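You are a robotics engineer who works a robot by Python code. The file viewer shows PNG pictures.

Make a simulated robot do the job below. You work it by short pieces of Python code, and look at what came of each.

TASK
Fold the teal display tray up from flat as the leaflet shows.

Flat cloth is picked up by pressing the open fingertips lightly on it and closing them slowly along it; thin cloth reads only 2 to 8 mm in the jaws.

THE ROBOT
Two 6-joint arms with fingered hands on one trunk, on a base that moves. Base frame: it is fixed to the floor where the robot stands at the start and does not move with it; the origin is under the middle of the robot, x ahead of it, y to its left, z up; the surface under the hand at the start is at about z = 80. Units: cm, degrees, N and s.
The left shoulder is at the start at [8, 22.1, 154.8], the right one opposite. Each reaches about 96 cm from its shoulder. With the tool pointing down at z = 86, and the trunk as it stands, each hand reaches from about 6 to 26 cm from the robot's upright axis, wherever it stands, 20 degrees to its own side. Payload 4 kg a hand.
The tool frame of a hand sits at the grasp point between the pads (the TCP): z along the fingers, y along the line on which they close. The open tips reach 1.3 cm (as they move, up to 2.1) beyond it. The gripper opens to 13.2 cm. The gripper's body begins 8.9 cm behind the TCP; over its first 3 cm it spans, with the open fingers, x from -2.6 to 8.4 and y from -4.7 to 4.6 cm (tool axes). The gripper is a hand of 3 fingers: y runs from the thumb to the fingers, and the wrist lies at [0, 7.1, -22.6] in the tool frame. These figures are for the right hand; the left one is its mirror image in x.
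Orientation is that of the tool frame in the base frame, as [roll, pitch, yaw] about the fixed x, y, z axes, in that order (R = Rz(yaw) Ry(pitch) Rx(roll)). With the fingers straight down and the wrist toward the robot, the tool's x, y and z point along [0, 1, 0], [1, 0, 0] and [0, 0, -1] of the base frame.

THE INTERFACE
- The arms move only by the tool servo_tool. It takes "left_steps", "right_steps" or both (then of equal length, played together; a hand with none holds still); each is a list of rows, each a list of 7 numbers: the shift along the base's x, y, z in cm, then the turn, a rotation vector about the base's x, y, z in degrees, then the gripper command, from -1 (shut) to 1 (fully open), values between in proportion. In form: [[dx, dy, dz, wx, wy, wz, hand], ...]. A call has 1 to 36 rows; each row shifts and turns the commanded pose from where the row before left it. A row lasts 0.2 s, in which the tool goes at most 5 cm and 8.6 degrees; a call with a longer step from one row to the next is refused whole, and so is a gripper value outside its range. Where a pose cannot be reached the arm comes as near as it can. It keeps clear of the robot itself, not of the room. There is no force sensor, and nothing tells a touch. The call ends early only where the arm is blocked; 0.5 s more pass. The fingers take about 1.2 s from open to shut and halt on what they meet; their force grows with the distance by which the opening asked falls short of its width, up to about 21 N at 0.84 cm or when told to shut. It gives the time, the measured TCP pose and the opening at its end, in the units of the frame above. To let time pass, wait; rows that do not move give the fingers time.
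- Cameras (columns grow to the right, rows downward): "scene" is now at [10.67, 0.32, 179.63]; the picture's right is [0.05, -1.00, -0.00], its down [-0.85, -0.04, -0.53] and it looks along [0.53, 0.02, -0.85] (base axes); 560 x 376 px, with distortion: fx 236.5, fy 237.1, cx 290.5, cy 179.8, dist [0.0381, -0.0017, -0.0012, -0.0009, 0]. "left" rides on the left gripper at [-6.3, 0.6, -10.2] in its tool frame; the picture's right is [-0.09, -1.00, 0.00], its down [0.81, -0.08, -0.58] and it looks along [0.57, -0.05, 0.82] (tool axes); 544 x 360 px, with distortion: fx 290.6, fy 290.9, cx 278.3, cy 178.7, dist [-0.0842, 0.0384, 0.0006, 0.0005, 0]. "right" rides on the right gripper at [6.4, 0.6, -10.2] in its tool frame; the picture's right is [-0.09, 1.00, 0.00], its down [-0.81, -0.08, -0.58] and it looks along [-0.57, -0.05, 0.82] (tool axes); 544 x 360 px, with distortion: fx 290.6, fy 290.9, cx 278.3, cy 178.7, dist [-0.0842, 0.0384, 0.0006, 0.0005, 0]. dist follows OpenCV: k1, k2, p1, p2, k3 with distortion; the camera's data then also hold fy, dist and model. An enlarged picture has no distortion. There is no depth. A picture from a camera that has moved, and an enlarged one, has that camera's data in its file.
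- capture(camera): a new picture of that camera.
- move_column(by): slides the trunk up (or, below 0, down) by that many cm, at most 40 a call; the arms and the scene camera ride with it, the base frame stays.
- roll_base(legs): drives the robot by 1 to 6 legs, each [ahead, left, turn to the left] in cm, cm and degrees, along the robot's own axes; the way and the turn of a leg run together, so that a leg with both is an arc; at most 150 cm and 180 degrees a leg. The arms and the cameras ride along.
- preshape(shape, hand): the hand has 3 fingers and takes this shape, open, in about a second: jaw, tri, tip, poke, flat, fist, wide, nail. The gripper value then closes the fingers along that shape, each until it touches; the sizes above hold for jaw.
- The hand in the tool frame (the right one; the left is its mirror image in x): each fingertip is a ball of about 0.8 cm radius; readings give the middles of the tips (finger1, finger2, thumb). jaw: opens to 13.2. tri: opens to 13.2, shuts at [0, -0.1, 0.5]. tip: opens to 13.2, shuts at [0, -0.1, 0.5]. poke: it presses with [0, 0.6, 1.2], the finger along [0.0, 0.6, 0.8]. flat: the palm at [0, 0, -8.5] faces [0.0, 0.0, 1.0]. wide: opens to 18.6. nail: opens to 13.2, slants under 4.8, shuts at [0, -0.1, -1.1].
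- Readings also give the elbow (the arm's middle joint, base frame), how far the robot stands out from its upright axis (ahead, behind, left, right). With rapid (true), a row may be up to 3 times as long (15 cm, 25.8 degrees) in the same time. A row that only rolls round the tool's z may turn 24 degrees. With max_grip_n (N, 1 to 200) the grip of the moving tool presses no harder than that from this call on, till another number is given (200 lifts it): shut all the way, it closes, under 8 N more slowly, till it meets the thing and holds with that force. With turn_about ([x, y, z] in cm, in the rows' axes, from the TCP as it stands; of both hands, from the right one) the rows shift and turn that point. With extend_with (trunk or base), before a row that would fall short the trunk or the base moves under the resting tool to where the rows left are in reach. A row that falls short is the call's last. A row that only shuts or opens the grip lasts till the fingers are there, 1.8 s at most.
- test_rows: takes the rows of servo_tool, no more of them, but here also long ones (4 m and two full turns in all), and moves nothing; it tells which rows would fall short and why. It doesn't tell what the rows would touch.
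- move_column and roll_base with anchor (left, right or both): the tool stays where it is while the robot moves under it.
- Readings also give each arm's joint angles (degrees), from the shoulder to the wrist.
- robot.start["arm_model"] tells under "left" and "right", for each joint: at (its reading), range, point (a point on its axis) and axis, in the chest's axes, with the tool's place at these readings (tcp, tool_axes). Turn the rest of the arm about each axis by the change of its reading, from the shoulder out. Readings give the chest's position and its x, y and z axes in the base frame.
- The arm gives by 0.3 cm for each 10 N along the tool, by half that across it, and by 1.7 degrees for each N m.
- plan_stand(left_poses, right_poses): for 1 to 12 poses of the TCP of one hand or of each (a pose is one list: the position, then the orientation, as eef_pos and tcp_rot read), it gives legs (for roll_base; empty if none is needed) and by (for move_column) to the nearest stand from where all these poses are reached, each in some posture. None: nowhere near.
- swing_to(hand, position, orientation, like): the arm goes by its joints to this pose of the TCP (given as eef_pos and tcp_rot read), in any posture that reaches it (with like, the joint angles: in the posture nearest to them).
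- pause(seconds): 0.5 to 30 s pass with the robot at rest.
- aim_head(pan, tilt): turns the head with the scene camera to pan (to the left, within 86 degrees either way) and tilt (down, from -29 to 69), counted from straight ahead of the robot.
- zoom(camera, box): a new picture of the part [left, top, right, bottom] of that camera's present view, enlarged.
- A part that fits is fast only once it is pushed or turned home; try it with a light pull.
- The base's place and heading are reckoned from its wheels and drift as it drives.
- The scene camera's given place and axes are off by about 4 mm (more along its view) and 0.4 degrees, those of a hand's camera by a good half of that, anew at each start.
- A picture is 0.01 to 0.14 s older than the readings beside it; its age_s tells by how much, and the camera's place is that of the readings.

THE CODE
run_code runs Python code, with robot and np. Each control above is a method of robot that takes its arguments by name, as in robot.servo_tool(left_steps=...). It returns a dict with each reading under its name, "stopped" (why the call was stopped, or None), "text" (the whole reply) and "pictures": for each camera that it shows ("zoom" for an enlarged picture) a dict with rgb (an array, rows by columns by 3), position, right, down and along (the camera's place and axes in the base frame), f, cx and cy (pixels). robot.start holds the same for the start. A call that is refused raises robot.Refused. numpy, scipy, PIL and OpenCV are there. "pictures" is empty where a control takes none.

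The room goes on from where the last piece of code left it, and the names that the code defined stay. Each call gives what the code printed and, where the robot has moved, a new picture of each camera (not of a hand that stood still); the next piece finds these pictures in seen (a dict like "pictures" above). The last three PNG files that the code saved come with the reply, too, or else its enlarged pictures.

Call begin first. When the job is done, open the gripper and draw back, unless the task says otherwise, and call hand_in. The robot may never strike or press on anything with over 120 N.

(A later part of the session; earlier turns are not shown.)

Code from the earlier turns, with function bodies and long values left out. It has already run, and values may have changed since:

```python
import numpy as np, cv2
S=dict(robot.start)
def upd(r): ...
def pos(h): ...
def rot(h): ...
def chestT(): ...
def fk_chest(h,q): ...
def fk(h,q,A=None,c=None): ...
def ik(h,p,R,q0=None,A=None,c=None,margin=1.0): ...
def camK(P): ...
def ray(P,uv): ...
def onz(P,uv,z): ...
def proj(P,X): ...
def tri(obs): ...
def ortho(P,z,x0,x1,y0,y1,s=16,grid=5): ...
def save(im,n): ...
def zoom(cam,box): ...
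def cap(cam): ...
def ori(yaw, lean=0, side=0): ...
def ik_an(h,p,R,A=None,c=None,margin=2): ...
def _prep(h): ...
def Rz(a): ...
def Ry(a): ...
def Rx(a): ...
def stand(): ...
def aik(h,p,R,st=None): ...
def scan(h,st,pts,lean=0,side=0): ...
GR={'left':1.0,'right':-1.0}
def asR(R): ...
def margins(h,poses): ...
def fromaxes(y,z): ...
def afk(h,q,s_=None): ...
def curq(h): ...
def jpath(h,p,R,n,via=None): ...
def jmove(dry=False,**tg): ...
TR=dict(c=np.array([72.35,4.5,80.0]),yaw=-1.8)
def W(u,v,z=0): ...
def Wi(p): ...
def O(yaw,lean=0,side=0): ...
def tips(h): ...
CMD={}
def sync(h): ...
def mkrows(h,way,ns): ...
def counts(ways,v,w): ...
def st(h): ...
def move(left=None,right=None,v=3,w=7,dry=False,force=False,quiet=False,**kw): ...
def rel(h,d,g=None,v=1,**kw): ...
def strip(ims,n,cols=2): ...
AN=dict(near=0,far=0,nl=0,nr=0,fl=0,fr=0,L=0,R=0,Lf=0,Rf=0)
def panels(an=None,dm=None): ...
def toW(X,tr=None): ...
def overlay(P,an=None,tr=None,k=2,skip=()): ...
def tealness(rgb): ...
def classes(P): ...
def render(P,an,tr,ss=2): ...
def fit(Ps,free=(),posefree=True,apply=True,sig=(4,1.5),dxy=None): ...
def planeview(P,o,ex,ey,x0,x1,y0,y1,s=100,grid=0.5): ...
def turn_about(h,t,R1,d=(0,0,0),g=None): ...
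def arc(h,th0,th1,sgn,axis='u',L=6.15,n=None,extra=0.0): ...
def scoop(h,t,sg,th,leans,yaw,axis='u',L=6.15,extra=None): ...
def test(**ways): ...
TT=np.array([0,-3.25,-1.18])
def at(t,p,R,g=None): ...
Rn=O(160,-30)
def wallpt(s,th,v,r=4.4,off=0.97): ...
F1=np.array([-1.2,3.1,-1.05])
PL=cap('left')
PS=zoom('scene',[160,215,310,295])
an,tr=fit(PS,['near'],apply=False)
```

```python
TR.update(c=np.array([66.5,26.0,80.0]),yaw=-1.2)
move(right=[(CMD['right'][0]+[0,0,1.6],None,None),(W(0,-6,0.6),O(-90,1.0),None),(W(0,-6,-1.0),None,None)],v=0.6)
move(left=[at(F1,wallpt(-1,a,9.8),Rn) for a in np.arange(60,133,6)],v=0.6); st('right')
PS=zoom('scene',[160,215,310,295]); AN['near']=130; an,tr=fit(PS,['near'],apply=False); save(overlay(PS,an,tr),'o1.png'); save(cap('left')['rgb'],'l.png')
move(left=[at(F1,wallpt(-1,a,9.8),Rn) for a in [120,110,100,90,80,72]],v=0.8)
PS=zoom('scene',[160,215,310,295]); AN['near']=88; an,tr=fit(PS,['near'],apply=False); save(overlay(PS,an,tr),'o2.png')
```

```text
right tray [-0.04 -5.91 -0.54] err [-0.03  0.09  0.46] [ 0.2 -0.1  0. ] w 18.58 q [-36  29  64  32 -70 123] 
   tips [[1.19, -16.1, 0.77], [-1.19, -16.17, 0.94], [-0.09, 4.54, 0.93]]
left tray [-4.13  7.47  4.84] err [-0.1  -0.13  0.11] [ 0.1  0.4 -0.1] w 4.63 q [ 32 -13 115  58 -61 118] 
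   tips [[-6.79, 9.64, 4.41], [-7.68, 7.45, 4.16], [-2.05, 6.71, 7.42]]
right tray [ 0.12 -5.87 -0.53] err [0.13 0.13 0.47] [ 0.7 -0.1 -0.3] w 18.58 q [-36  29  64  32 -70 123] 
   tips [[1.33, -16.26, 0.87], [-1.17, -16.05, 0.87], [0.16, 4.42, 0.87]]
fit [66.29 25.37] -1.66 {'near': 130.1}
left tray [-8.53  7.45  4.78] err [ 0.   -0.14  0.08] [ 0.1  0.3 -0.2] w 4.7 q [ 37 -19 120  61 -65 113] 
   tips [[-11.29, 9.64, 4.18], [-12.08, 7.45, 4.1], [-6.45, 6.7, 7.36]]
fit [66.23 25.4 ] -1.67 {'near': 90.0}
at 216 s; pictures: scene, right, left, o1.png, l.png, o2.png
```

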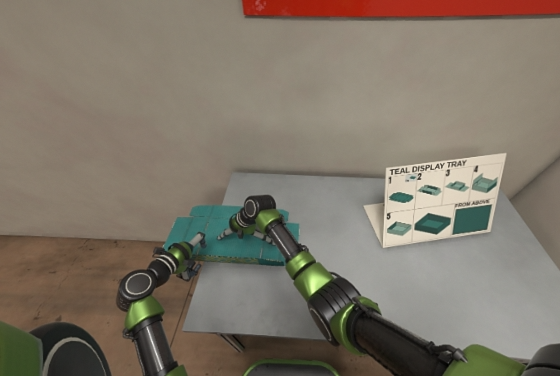

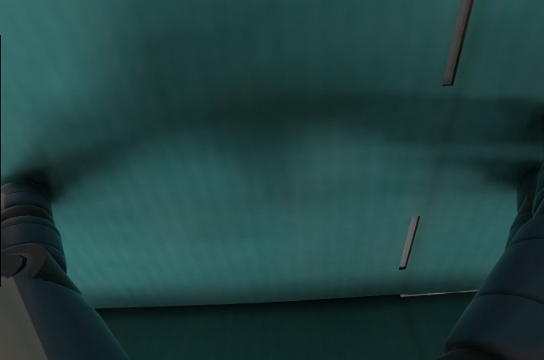

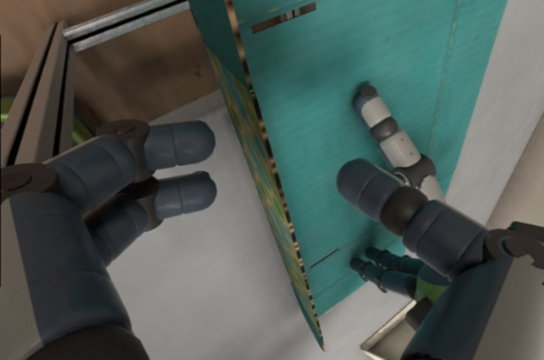

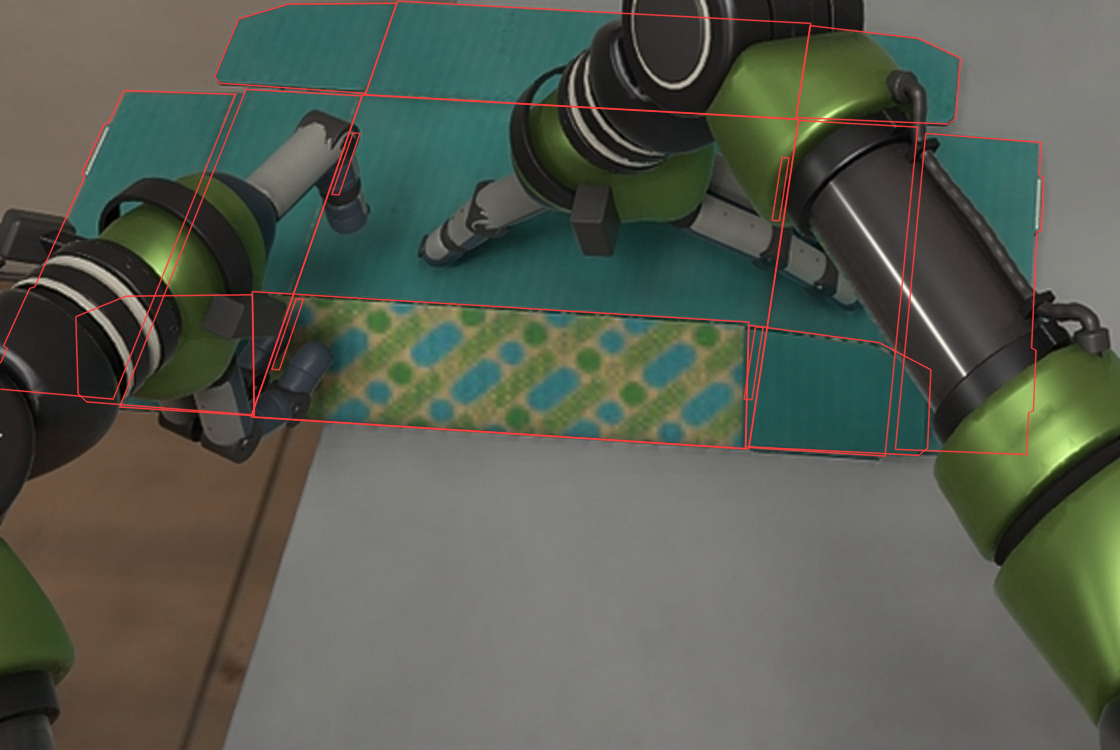

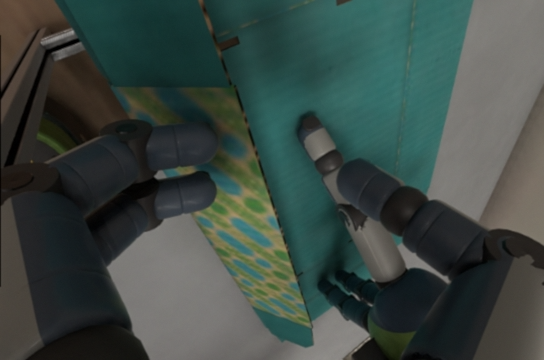

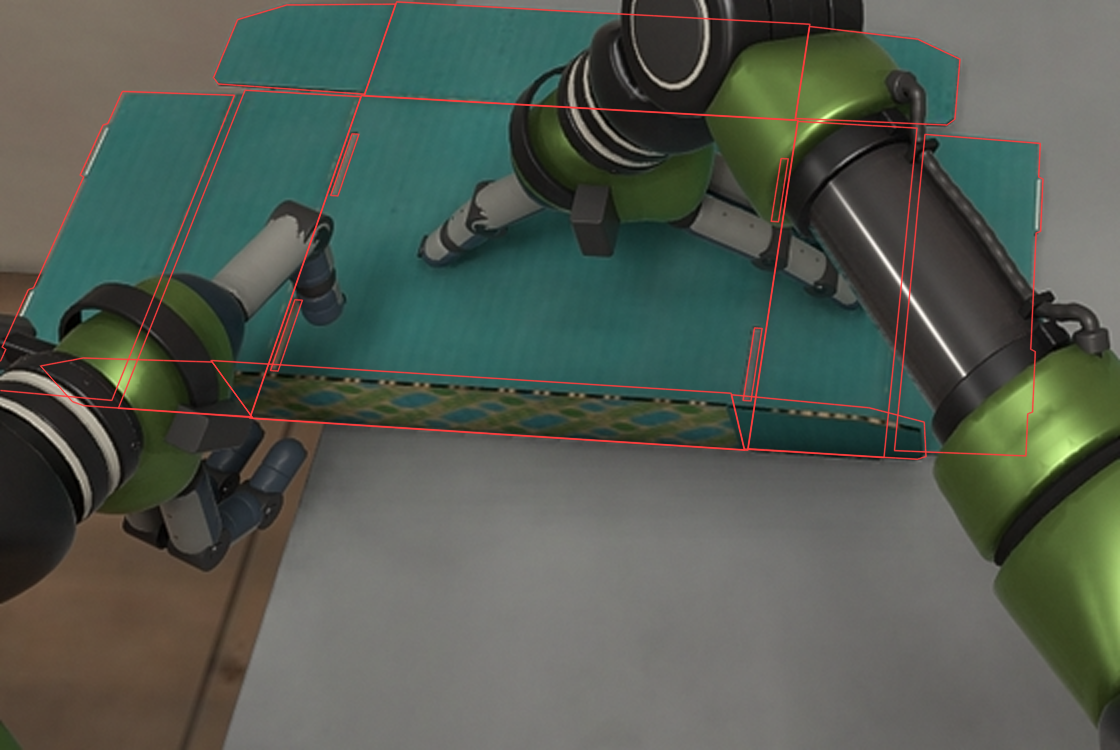

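```python
TR.update(c=np.array([66.68,25.88,80.0]),yaw=-1.6)
move(left=[at(F1,wallpt(-1,a,9.8),Rn) for a in [85,95,105,115,122,128,132,135,135]],v=0.7,quiet=True)
move(left=[at(F1,wallpt(-1,a,9.8),Rn) for a in [122,110,100,90,80,74]],v=0.8,quiet=True)
rel('left',[-0.5,0,5.5],v=1.5)
move(left=(W(-2,19,12),O(165,0),None))
PS=zoom('scene',[160,215,310,295]); AN['near']=90; an,tr=fit(PS,[],apply=False); 
Z=zoom('scene',[180,240,225,270]); Z2=zoom('scene',[255,245,300,275]); strip([overlay(Z,an,tr,1),overlay(Z2,an,tr,1),Z,Z2],'s.png')
save(overlay(cap('left'),AN,TR),'o2.png')
```

```text
left tray [-8.75  7.72 10.52] err [0.13 0.1  0.25] [ 0.2  0.2 -0.2] w 4.73 q [ 37 -17 128  58 -70 122] 
   tips [[-11.46, 9.89, 9.83], [-12.3, 7.69, 9.83], [-6.67, 6.97, 13.1]]
left tray [-2.09 19.32 11.91] err [-0.08  0.32 -0.09] [-0.2  0.3 -0.2] w 4.73 q [ 32  14 108  29 -93 141] 
   tips [[-4.86, 21.27, 12.94], [-5.53, 19.01, 12.99], [1.11, 18.42, 13.09]]
fit [66.36 25.34] -1.94 {}
at 225 s; pictures: scene, left, s.png, o2.png
```

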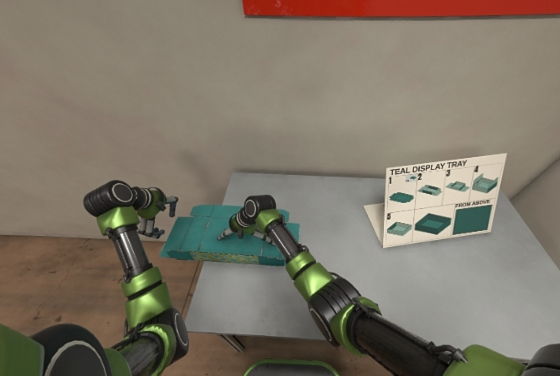

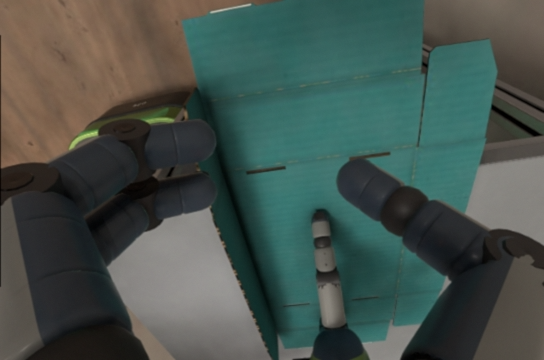

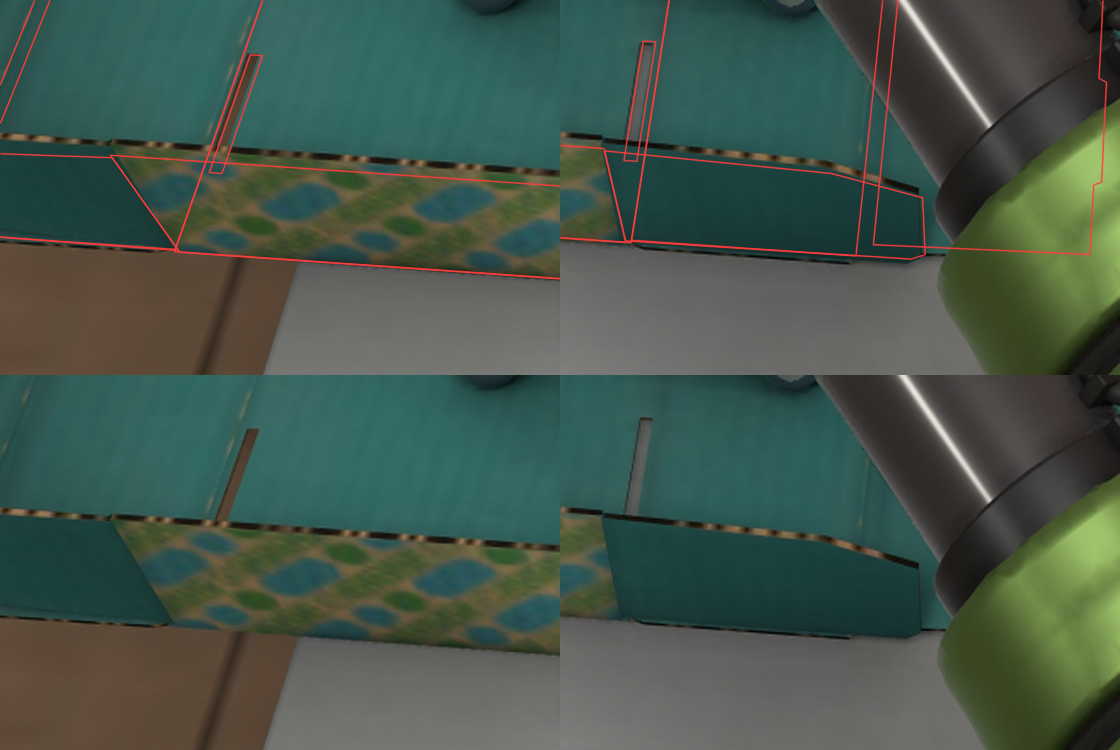

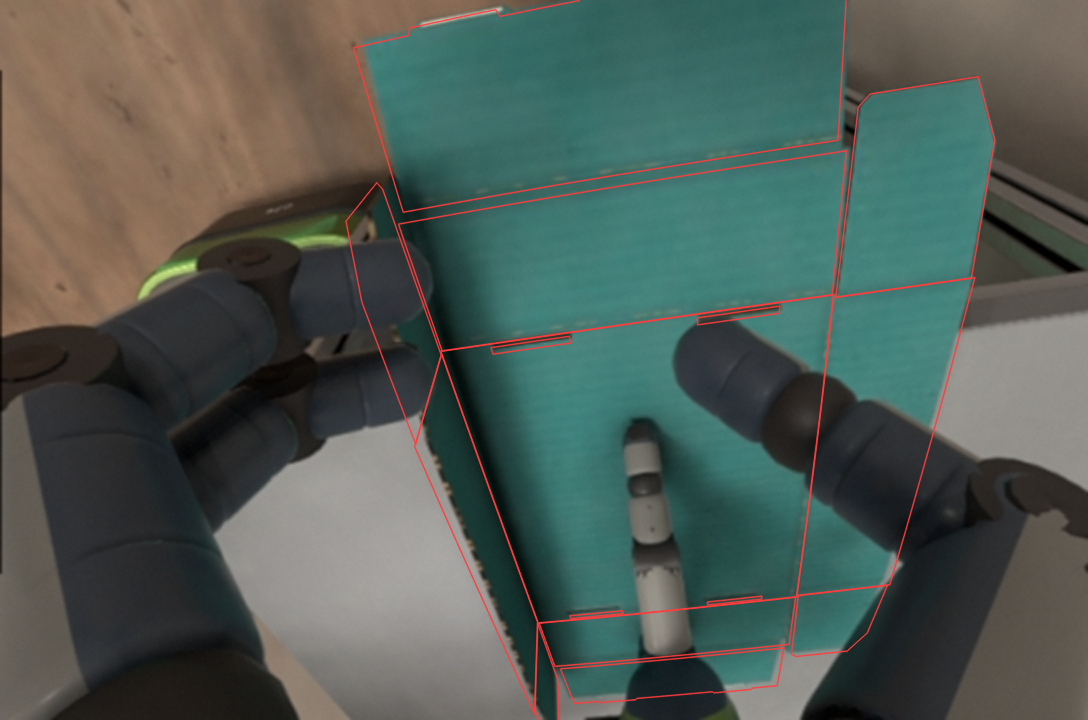

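```python
AN['near']=93.5; TR.update(c=np.array([66.75,25.85,80.0]),yaw=-1.9)
Rf=O(180,30)
way=[at(TT,W(16.8,11,7),Rf),at(TT,W(16.8,10.9,2),Rf)]
move(left=way+[at(TT,W(16.8,10.8,-1.4),Rf),at(TT,W(14.2,10.7,-1.4),Rf)],dry=True)
print(np.round(W(16.8,10.8,-1.4),2))
t=test(left=way+[at(TT,W(16.8,10.8,-1.4),Rf)])
```

```text
left rows 12 margin -99.0 jump 0.0 [ 10.  54.  29.   2. -73. 167.]
[83.9  36.09 78.6 ]
left hand would fall short: row 10, 11 (row 10: the arm is stretched; short by 0.7 cm and 0.0 degrees; the last pose is in reach with the trunk moved by -5.0 cm; with extend_with the robot looks for a place from which the rows are in reach)
at 225 s; pictures: scene
```

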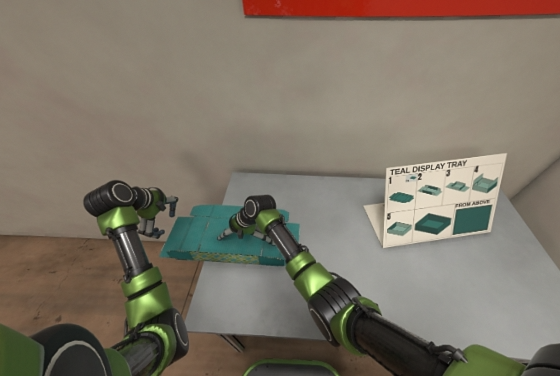

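```python
rel('right',[0,0,1.8],quiet=True)
r=upd(robot.move_column(by=-6,anchor='both')); print(S['chest position'],S['left_elbow'],S['right_elbow']); st('left'); st('right')
sync('left'); sync('right')
move(right=[(W(0,-6,0.6),O(-90,1.0),None),(W(0,-6,-0.9),None,None)],v=0.5)
Rf=O(176,30)
way=[at(TT,W(16.8,11,7),Rf),at(TT,W(16.8,10.9,2),Rf)]
move(left=way+[at(TT,W(16.8,10.8,-1.4),Rf),at(TT,W(14.2,10.7,-1.4),Rf)],dry=True)
```

```text
[13.44, 2.15, 129.02] [34.43, 31.96, 94.68] [38.45, -7.25, 98.19]
left tray [-2.08 19.24 12.03] err [0.1  0.22 0.03] [ 0.1  0.2 -0.4] w 4.73 q [  32   19  113   29 -101  145] 
   tips [[-4.86, 21.18, 13.06], [-5.52, 18.92, 13.1], [1.12, 18.35, 13.21]]
right tray [-0.31 -5.77  0.84] err [-0.12  0.09  0.04] [ 0.3  0.1 -0. ] w 18.47 q [-37  29  76  30 -80 129] 
   tips [[1.01, -16.02, 2.29], [-1.44, -15.86, 2.18], [-0.44, 4.41, 2.22]]
right tray [ 0.09 -5.99 -0.44] err [0.09 0.01 0.46] [ 0.5 -0.   0.3] w 18.55 q [-36  29  74  31 -78 128] 
   tips [[1.33, -16.25, 0.98], [-1.06, -16.15, 0.85], [0.05, 4.24, 0.93]]
left rows 11 margin 8.0 jump 17.6 [ 11.  45.  47.   3. -82. 163.]
at 228 s; pictures: scene, right
```

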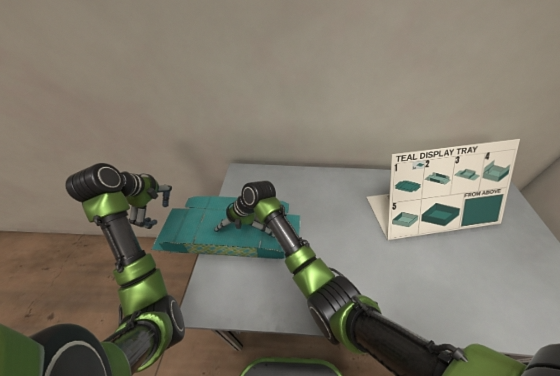

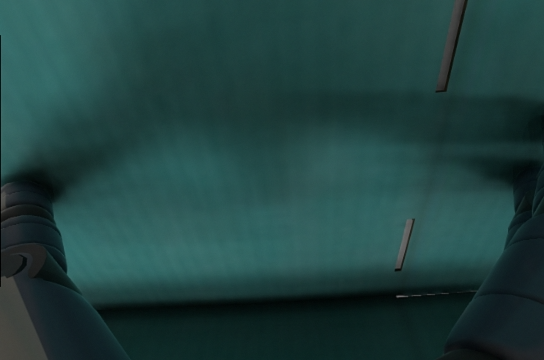

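```python
move(left=[at(TT,W(16.6,11,8),Rf),at(TT,W(16.6,10.9,2),Rf)],v=2.2)
PL=cap('left'); an,tr=fit(PL,apply=False); save(overlay(PL,an,tr),'o1.png'); save(ortho(PL,80,70,92,22,45,s=25),'o2.png'); print(np.round(tips('left'),2))
```

```text
left tray [13.46 11.17  2.49] err [ 0.25  0.03 -0.11] [ 0.1 -0.1 -0. ] w 4.73 q [ 10  49  45   3 -84 164] 
   tips [[11.29, 12.47, 4.97], [11.1, 10.12, 5.02], [16.92, 10.9, 1.87]]
fit [66.77 26.13] -2.29 {}
[[78.44 37.94 84.97]
 [78.18 35.6  85.02]
 [84.02 36.18 81.87]]
at 231 s; pictures: scene, left, o1.png, o2.png
```

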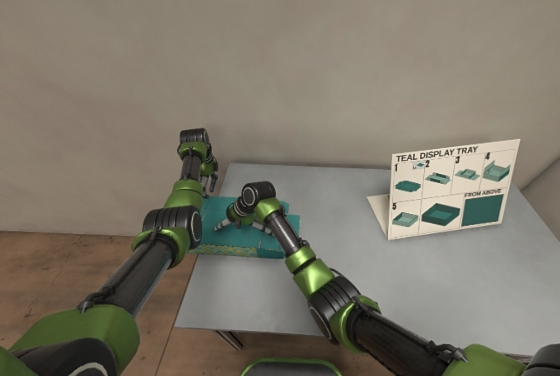

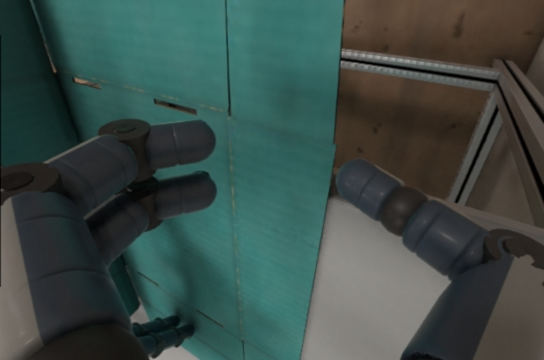

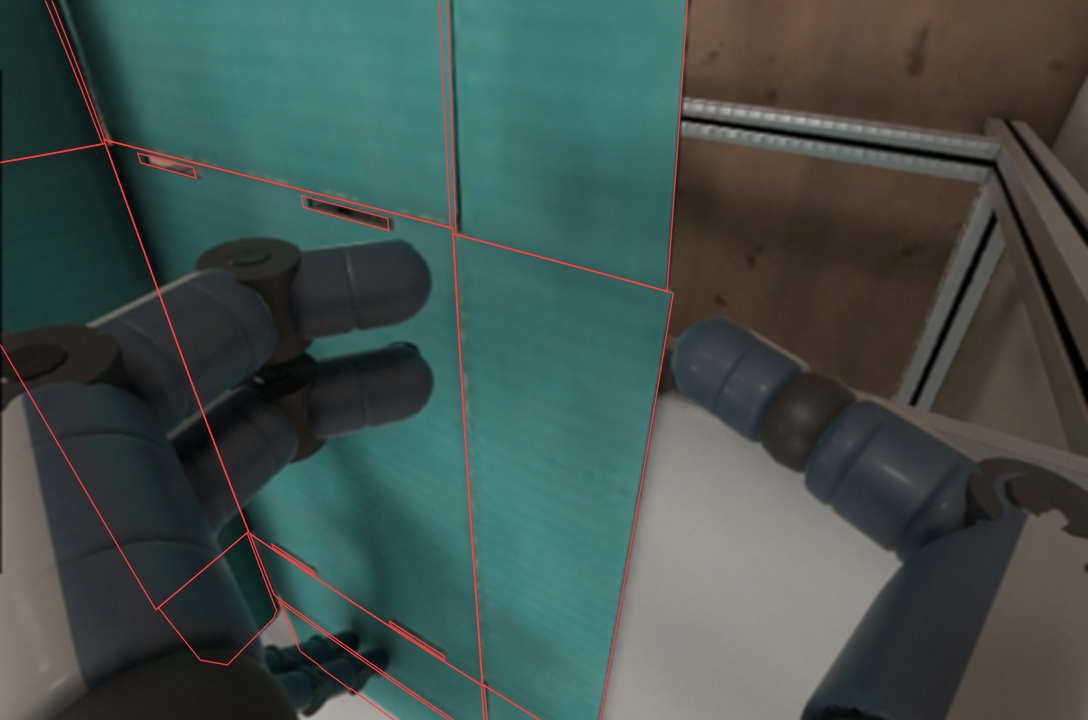

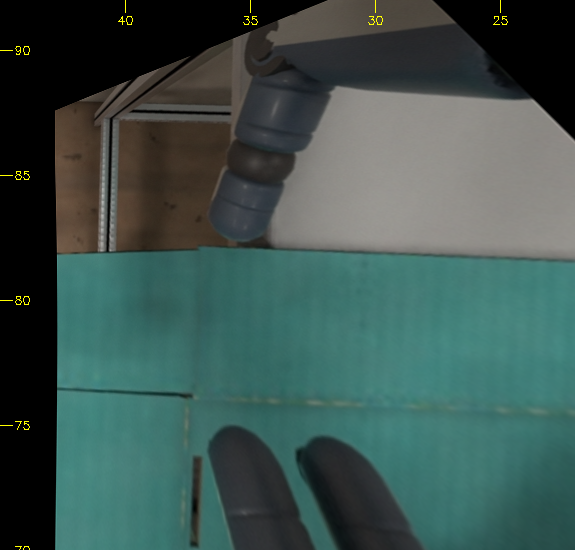

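```python
TR.update(c=np.array([66.8,26.05,80.0]),yaw=-2.1)
move(left=[at(TT,W(16.4,10.8,-1.4),Rf)],v=0.8)
move(left=[at(TT,W(14.1,10.7,-1.4),Rf)],v=0.6); ims=[cap('left')]
move(left=[at(TT,W(13.7,10.7,-0.2),Rf),at(TT,W(13.3,10.7,0.9),Rf)],v=0.4); ims.append(cap('left'))
move(left=[at(TT,W(13.1,10.6,1.6),Rf)],v=0.4); ims.append(cap('left')); st('right')
ims.append(zoom('scene',[150,180,320,290])); strip(ims,'s.png')
```

```text
left tray [13.29 11.08 -0.8 ] err [ 0.29  0.05 -0.  ] [ 0.1 -0.1 -0. ] w 4.73 q [ 10  50  37   3 -77 163] 
   tips [[11.12, 12.38, 1.68], [10.94, 10.02, 1.73], [16.75, 10.83, -1.42]]
left tray [10.73 11.   -0.95] err [ 0.03  0.07 -0.15] [ 0.2 -0.3  0.1] w 4.73 q [ 11  43  50   3 -83 163] 
   tips [[8.55, 12.29, 1.52], [8.37, 9.93, 1.57], [14.2, 10.75, -1.56]]
left tray [10.06 11.12  1.3 ] err [ 0.16  0.18 -0.2 ] [ 0.2 -0.   0.1] w 4.82 q [ 11  42  57   3 -88 163] 
   tips [[7.89, 12.4, 3.78], [7.71, 10.05, 3.83], [13.56, 10.92, 0.61]]
left tray [ 9.94 10.87  1.93] err [ 0.24  0.04 -0.27] [0.1 0.2 0.2] w 4.76 q [ 11  41  58   3 -90 164] 
   tips [[7.77, 12.16, 4.42], [7.6, 9.8, 4.47], [13.38, 10.68, 1.29]]
right tray [ 0.11 -6.15 -0.5 ] err [0.13 0.05 0.4 ] [ 0.4 -0.1  0.3] w 18.55 q [-36  29  74  31 -78 128] 
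   tips [[1.41, -16.25, 0.79], [-1.01, -16.58, 0.94], [-0.03, 4.12, 0.87]]
at 237 s; pictures: scene, left, s.png
```

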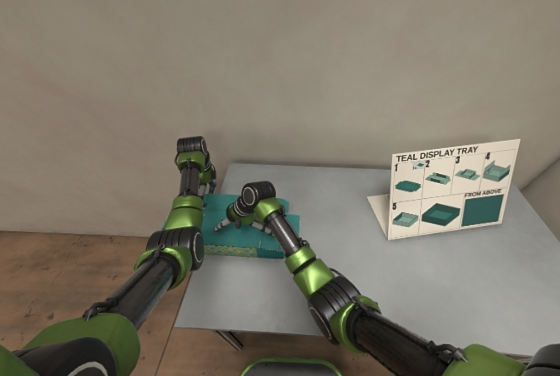

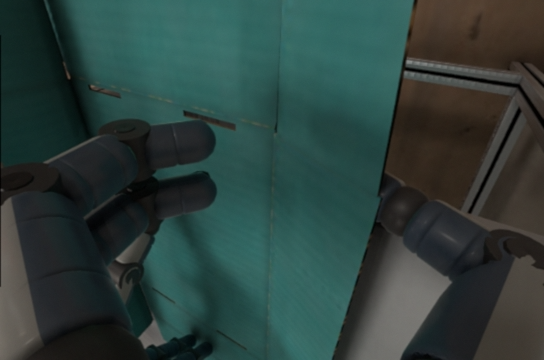

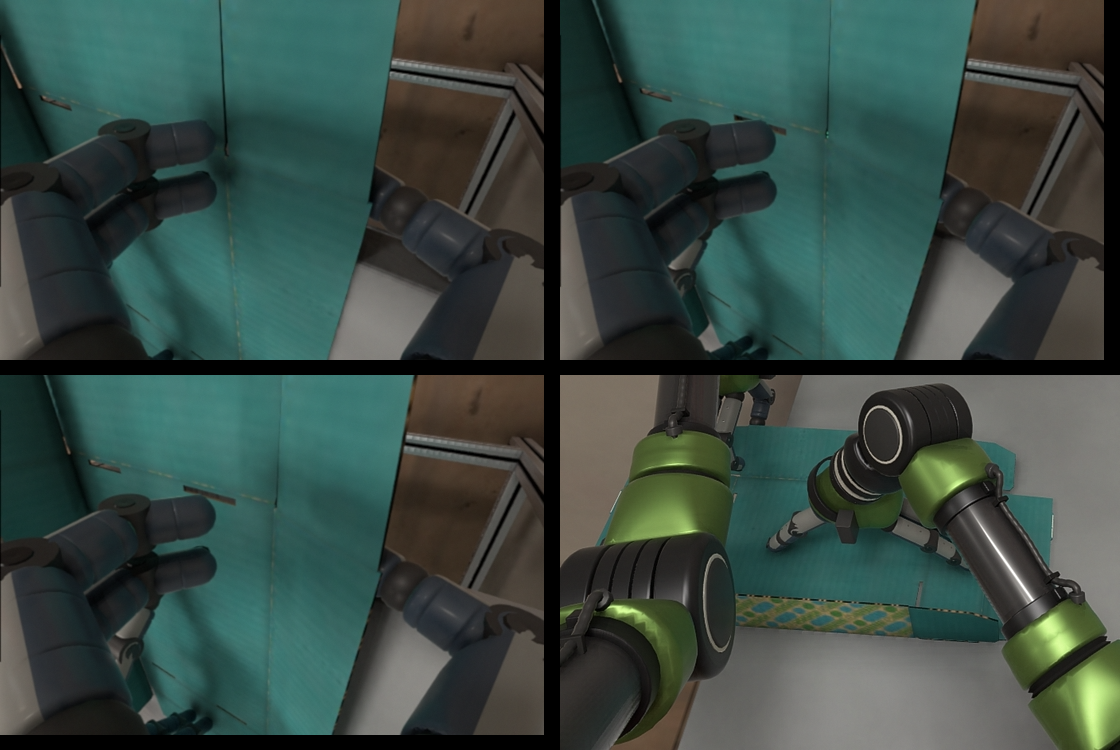

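```python
move(left=[at(TT,wallpt(1,36,10.3),Rf),at(TT,wallpt(1,42,9.4),Rf)]+[at(TT,wallpt(1,a,9.4),Rf) for a in np.arange(48,133,6)],v=0.6); st('right')
ims=[cap('left')]
move(left=[at(TT,wallpt(1,a,9.4),Rf) for a in [120,110,100,90,80,72]],v=0.8,quiet=True)
ims.append(cap('left')); strip(ims,'s.png')
rel('left',[0.5,0,5.5],v=1.5,quiet=True)
move(left=(W(0,25,10),O(160,10),None))
PS=zoom('scene',[135,180,315,290]); AN['far']=90; an,tr=fit(PS,['far'],apply=False); save(overlay(PS,an,tr),'o1.png')
PL=cap('left'); an,tr=fit(PL,['near','far'],apply=False); save(overlay(PL,an,tr),'o2.png')
```

```text
left tray [3.4  9.64 4.72] err [0.15 0.01 0.03] [ 0.1 -0.2  0.1] w 4.78 q [  11   30   82    3 -102  164] 
   tips [[1.22, 10.93, 7.19], [1.04, 8.58, 7.25], [6.84, 9.44, 4.1]]
right tray [ 0.   -6.11 -0.48] err [0.03 0.09 0.42] [ 0.4 -0.1  0.5] w 18.6 q [-36  29  74  31 -78 128] 
   tips [[1.27, -16.28, 0.87], [-1.01, -16.3, 0.93], [-0.16, 4.16, 0.89]]
left tray [ 0.17 25.1  10.14] err [0.17 0.1  0.14] [-0.1  0.   0.6] w 4.84 q [  33   29   95   25 -104  136] 
   tips [[-2.24, 27.18, 11.7], [-3.07, 24.96, 11.75], [3.44, 23.98, 10.73]]
fit [66.05 25.27] -1.32 {'far': 83.5}
fit [66.37 25.9 ] -1.45 {'near': 97.4, 'far': 82.4}
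at 246 s; pictures: scene, left, s.png, o1.png, o2.png
```

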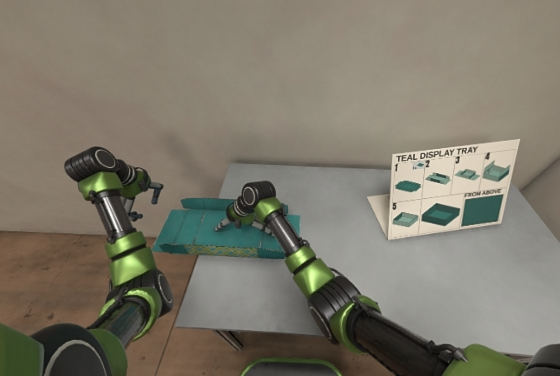

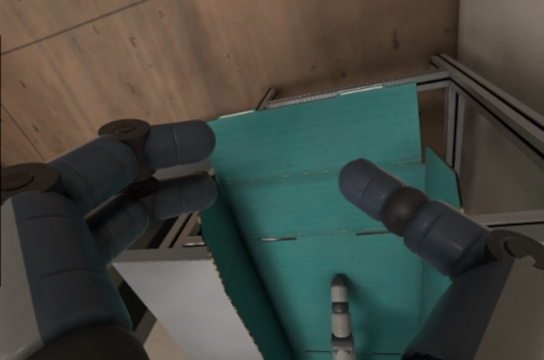

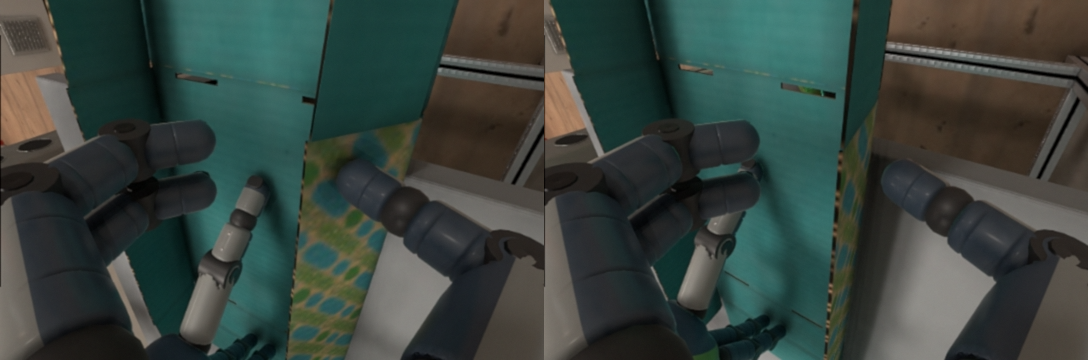

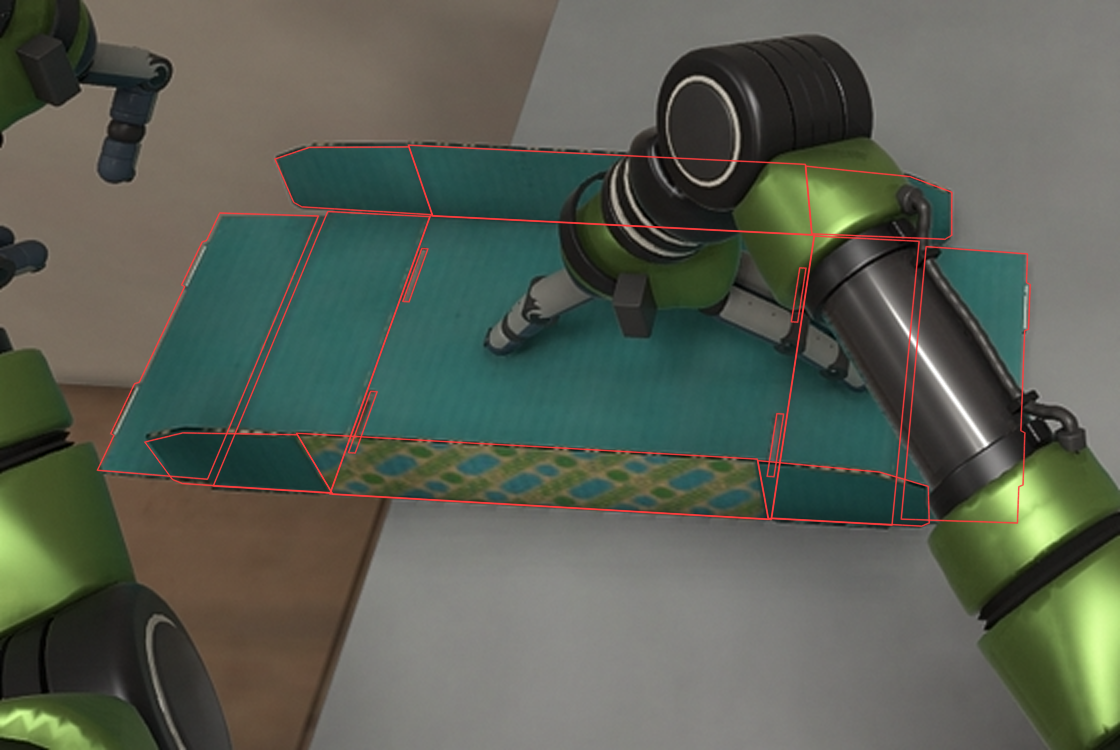

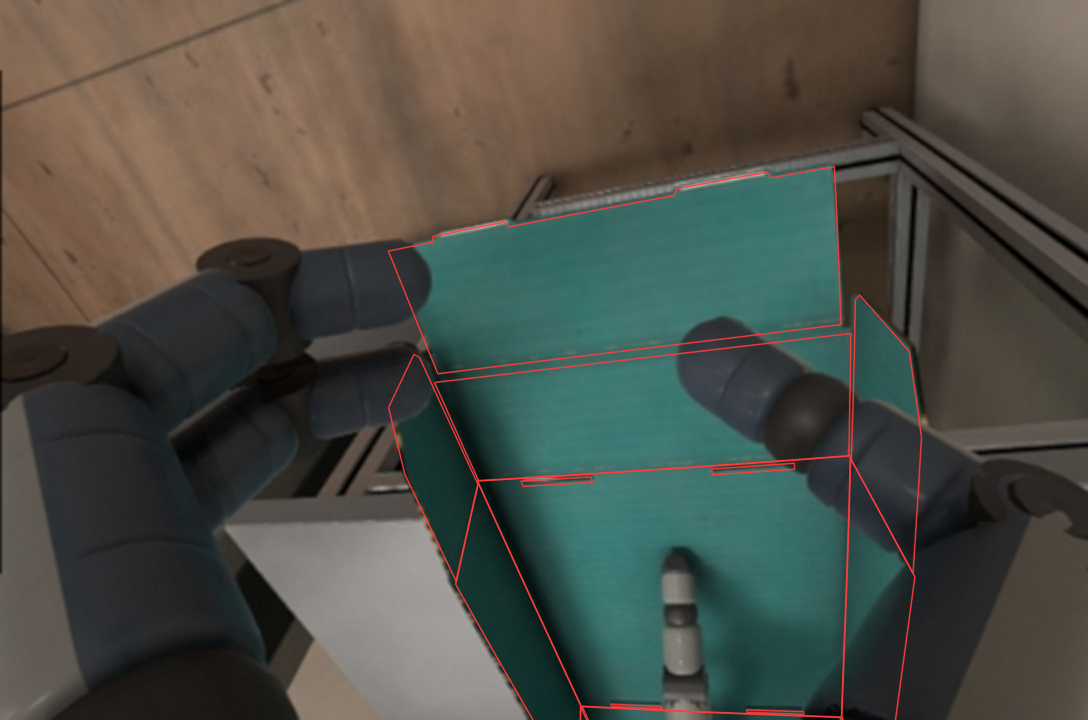

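```python
TR.update(c=np.array([66.42,25.85,80.0]),yaw=-1.4); AN.update(near=95,far=83)
move(left=[at(TT,W(12,12,10),Rf),at(TT,W(11.9,9.4,8),Rf),at(TT,wallpt(1,70,9.4),Rf)],v=2,quiet=True)
move(left=[at(TT,wallpt(1,a,9.4),Rf) for a in [80,88,96,104,112,120,126,130,133]],v=0.7); st('right')
move(left=[at(TT,wallpt(1,a,9.4),Rf) for a in [120,110,100,90,80,72]],v=0.8,quiet=True)
rel('left',[0.5,0,5.5],v=1.5,quiet=True)
move(left=(W(0,25,10),O(160,10),None))
PS=zoom('scene',[135,180,315,290]); AN['far']=90; an,tr=fit(PS,['far'],apply=False); save(overlay(PS,an,tr),'o1.png')
PL=cap('left'); an,tr=fit(PL,['near','far'],apply=False); save(overlay(PL,an,tr),'o2.png')
```

```text
left tray [3.33 9.73 4.69] err [0.15 0.06 0.04] [ 0.1 -0.5  0.4] w 4.8 q [  11   29   84    3 -103  164] 
   tips [[1.15, 11.04, 7.15], [0.95, 8.68, 7.2], [6.78, 9.51, 4.09]]
right tray [ 0.39 -5.93 -0.59] err [0.11 0.06 0.31] [ 0.4 -0.2  0.4] w 18.59 q [-36  29  74  31 -78 128] 
   tips [[1.63, -16.09, 0.74], [-0.87, -16.08, 0.79], [0.39, 4.3, 0.81]]
left tray [-0.07 25.01  9.94] err [-0.07  0.01 -0.06] [-0.1 -0.3  0.3] w 4.81 q [  33   27   97   25 -104  136] 
   tips [[-2.48, 27.09, 11.48], [-3.32, 24.88, 11.53], [3.19, 23.86, 10.55]]
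fit [65.99 25.3 ] -1.16 {'far': 90.5}
fit [66.27 25.85] -1.47 {'near': 95.7, 'far': 89.8}
at 257 s; pictures: scene, left, o1.png, o2.png
```

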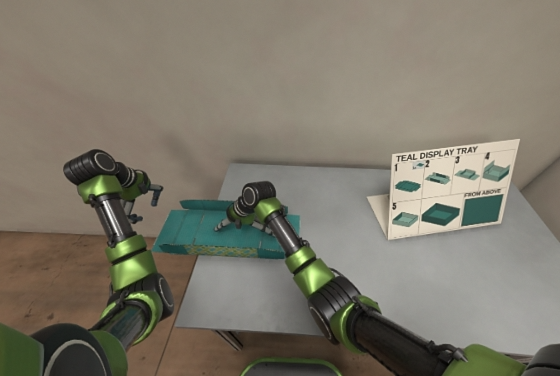

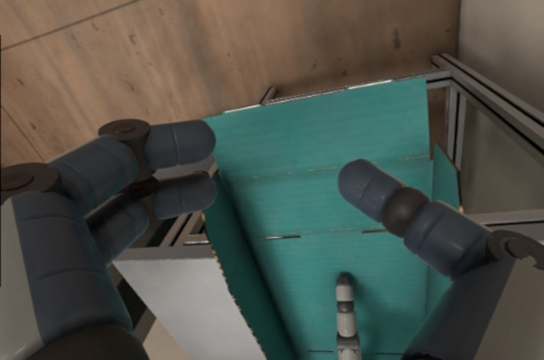

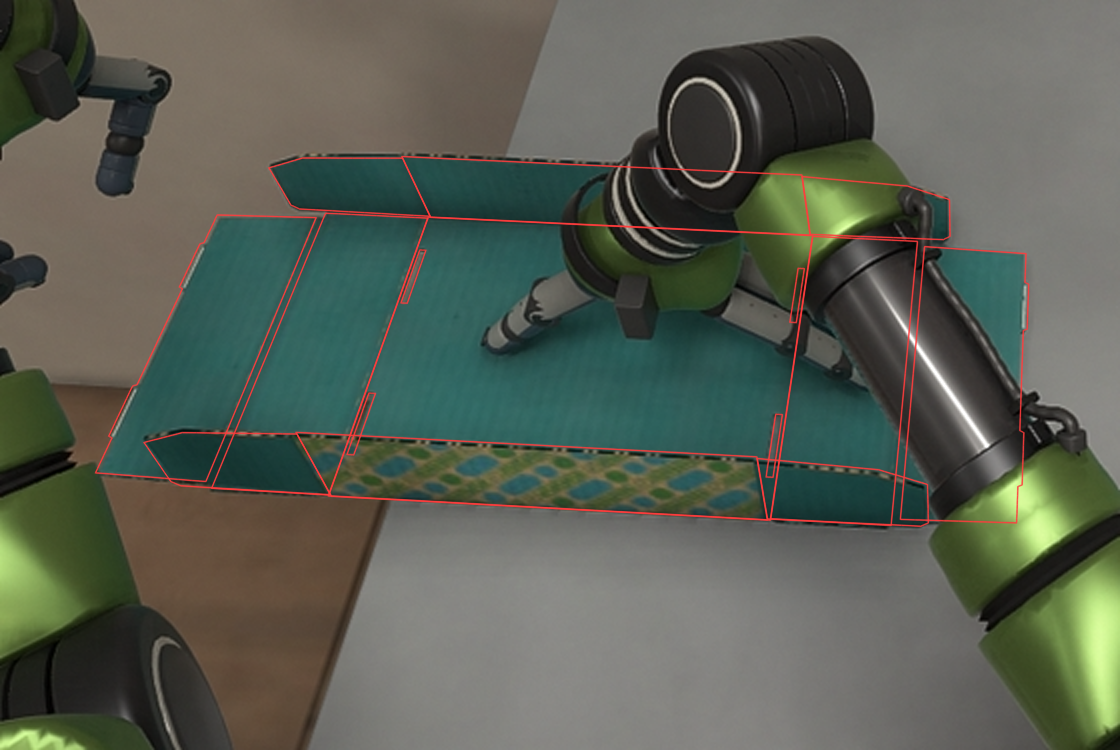

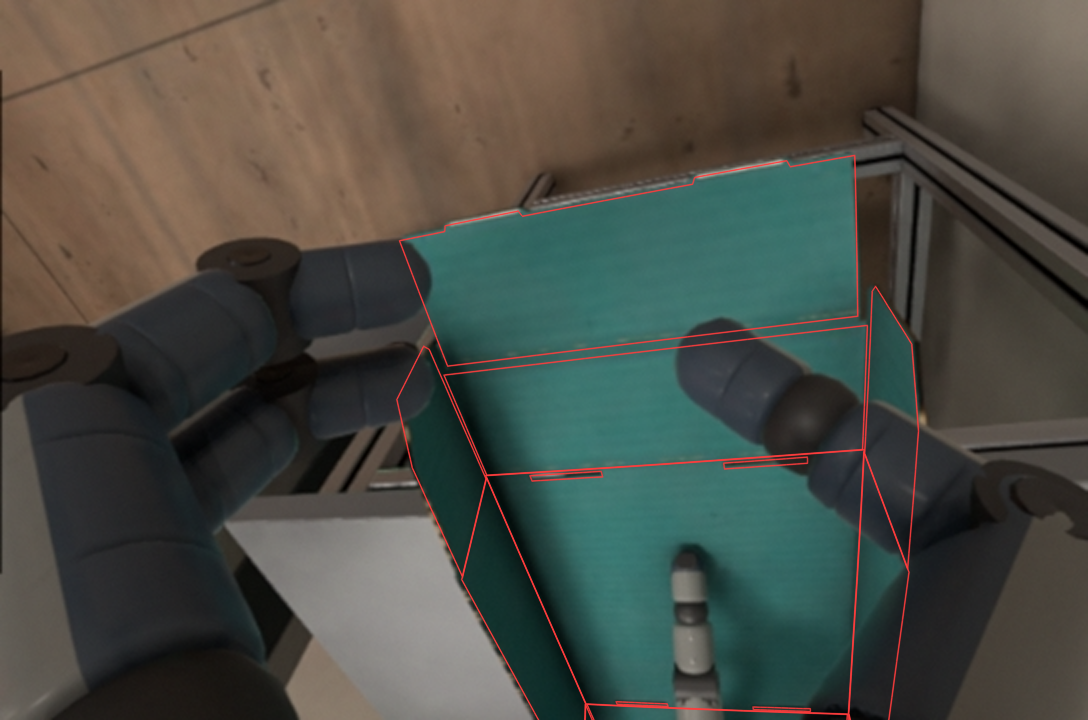

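```python
TR.update(c=np.array([66.35,25.85,80.0]),yaw=-1.3); AN.update(near=95,far=90)
upd(robot.preshape(shape='jaw',hand='left')); GR['left']=1; upd(robot.pause(seconds=0.5)); print(S['left_fingertips'])
JT=np.array([0,-7.5,0.42])
def earpt(s,t,ph,r=6.3,off=1.0,z=3.8):
    a=np.radians(ph); return W(s*(8.87-r*np.sin(a)+off*np.cos(a)),t*(11.55+r*np.cos(a)+off*np.sin(a)),z)
for yw,ln in[(90,0),(110,0),(120,0),(110,10)]:
    Re=O(yw,ln)
    print(yw,ln,[round(aik('left',*at(JT,p,Re)[:2])[0][1]) for p in[earpt(-1,1,-12,z=9),earpt(-1,1,0),earpt(-1,1,126),earpt(1,1,-12,z=9),earpt(1,1,126,z=9)]])
```

```text
[[-1.16, 7.42, 0.64], [1.17, 7.41, 0.5], [0.02, -7.56, 0.39]]
90 0 [-29, -22, -14, -3, -14]
110 0 [-20, -14, -5, 2, -5]
120 0 [-16, -9, 0, 5, -1]
110 10 [-22, -14, -7, 0, -8]
at 258 s; pictures: scene, left
```

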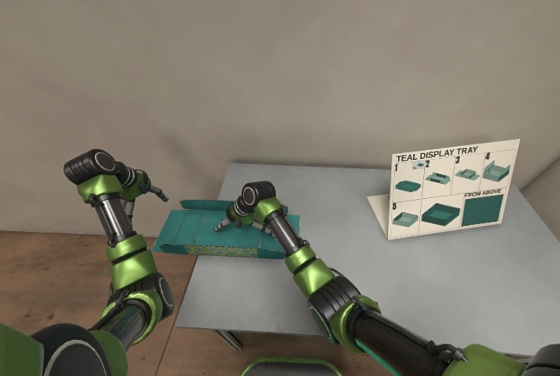

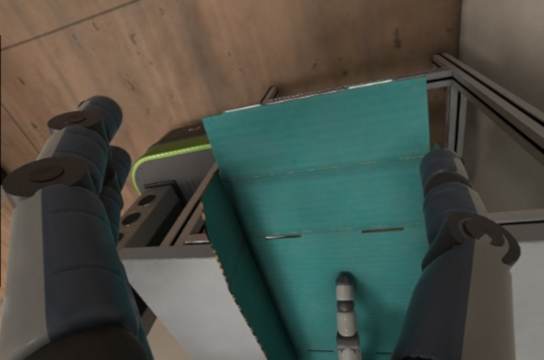

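```python
for dz in (0,6,10,14):
    s_=stand()+[0,0,dz,0]
    hr=aik('right',*CMD['right'],s_)
    print('dz',dz,'holder',np.round(hr[0][0]) if hr else None)
    for yw,ln in[(110,0),(120,-10),(135,0),(135,-10),(150,0)]:
        Re=O(yw,ln)
        print('  ',yw,ln,[(lambda s:round(s[0][1]) if s else None)(aik('left',*at(JT,p,Re)[:2],s_)) for p in[earpt(-1,1,-12,z=9),earpt(-1,1,0),earpt(-1,1,126),earpt(1,1,-12,z=9),earpt(1,1,126,z=9)]])
```

```text
dz 0 holder [-36.  30.  72.  31. -78. 128.]
   110 0 [-20, -14, -5, 2, -5]
   120 -10 [-13, -8, 2, 8, 3]
   135 0 [-9, -2, 8, 11, 6]
   135 -10 [-5, 1, 12, 15, 11]
   150 0 [-1, 6, 16, 17, 12]
dz 6 holder [-36.  30.  63.  32. -69. 122.]
   110 0 [-14, -7, 2, 8, 1]
   120 -10 [-9, -3, 8, 13, 8]
   135 0 [-2, 5, 15, 18, 13]
   135 -10 [0, 6, 18, 21, 18]
   150 0 [6, 14, 24, 24, 21]
dz 10 holder [-36.  31.  54.  34. -63. 118.]
   110 0 [-10, -2, 6, 13, 5]
   120 -10 [-5, 1, 12, 17, 12]
   135 0 [3, 10, 20, 22, 18]
   135 -10 [4, 10, 22, 25, 22]
   150 0 [12, 19, 30, 29, 26]
dz 14 holder [-36.  34.  42.  37. -56. 112.]
   110 0 [-5, 3, 11, 19, 10]
   120 -10 [-1, 6, 16, 22, 16]
   135 0 [8, 15, 26, 27, 23]
   135 -10 [8, 15, 27, 29, 26]
   150 0 [17, 24, 35, 34, 32]
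at 258 s; pictures: none, as the robot has not moved
```

```python
move(right=(CMD['right'][0]+[0,0,0.15],None,None),v=0.5,quiet=True)
move(right=(CMD['right'][0]+[4,-10,0],None,None),v=0.7)
TR['c']+=[2.6,-6.5,0]
PS=zoom('scene',[165,172,345,290]); an,tr=fit(PS,sig=(10,4,1.5)); st('right'); save(overlay(PS,an,tr),'o1.png')
```

```text
right tray [  4.51 -16.01  -0.4 ] err [-0.05 -0.11  0.35] [ 0.4 -0.1  0.5] w 18.47 q [-25  26  79  35 -86 120] 
   tips [[5.61, -26.08, 0.88], [3.3, -26.33, 1.02], [4.55, -5.87, 0.88]]
fit [67.09 22.59] -1.27 {}
right tray [  3.7  -12.77  -0.4 ] err [-0.05 -0.11  0.35] [ 0.4 -0.1  0.5] w 18.47 q [-25  26  79  35 -86 120] 
   tips [[4.79, -22.84, 0.88], [2.48, -23.08, 1.02], [3.74, -2.62, 0.88]]
at 262 s; pictures: scene, right, o1.png
```

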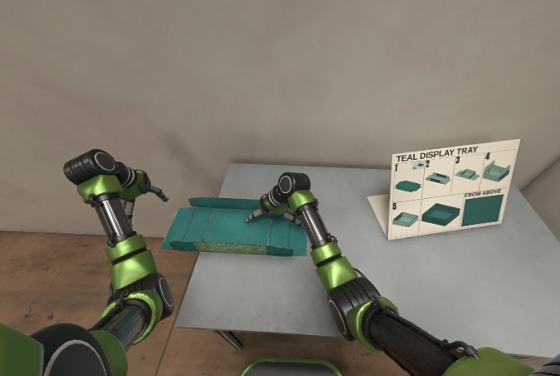

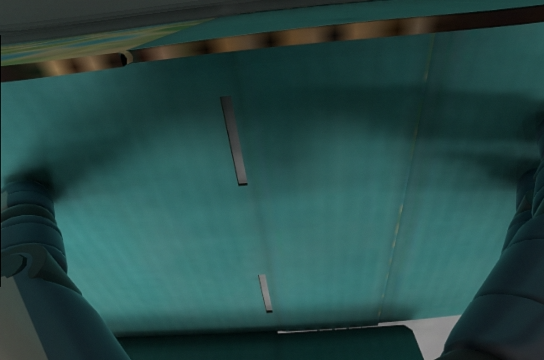

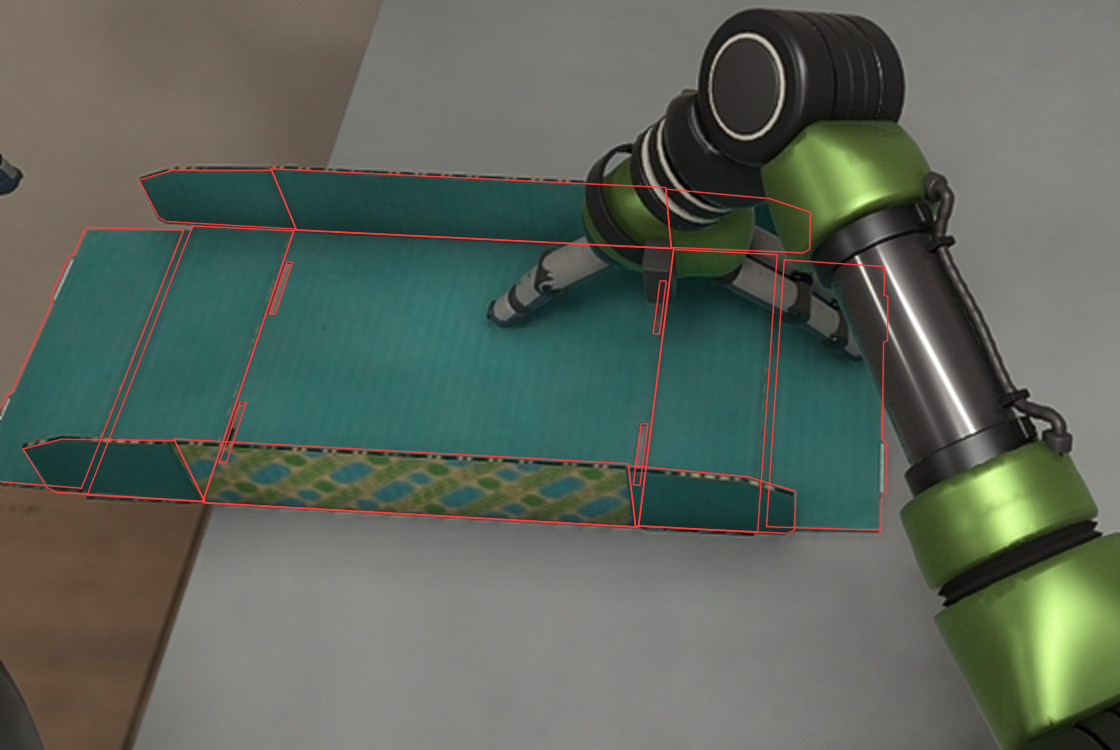

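```python
OFFS=np.array([0.38,0.45,0])
def locate(free=(),show=None,sig=(8,3,1.5)):
    c=proj(cap('scene'),TR['c'])[0]
    P=zoom('scene',[max(0,c[0]-92),c[1]-66,max(0,c[0]-92)+184,c[1]+56]); TR['c']=TR['c']-OFFS
    fit(P,free,sig=sig)
    if show: save(overlay(P),show)
    TR['c']=TR['c']+OFFS; return P
TR['c']=TR['c']+OFFS
def stroke(d,z=-0.55):
    rel('right',[0,0,1.6],quiet=True)
    move(right=[(W(-1.0,-1.5,0.9),O(-90,1.0),None)],v=2.5,quiet=True); move(right=(W(-1.0,-1.5,z),None,None),v=0.5)
    move(right=(CMD['right'][0]+d,None,None),v=0.5)
    TR['c']=TR['c']+0.6*np.array(d); locate(show='o1.png')
stroke([3.5,-8,0])
```

```text
right tray [-0.94 -1.37 -0.49] err [0.07 0.13 0.06] [ 0.5 -0.   0.2] w 18.58 q [-38  31  71  31 -77 129] 
   tips [[0.29, -11.64, 0.94], [-2.1, -11.69, 0.91], [-1.03, 9.0, 0.87]]
right tray [ 2.49 -9.37 -0.44] err [-0.18  0.05  0.11] [0.2 0.2 0.4] w 18.59 q [-29  28  75  34 -83 122] 
   tips [[3.81, -19.66, 1.11], [1.37, -19.69, 1.02], [2.45, 0.97, 1.03]]
fit [68.74 18.7 ] -1.92 {}
at 270 s; pictures: scene, right, o1.png
```

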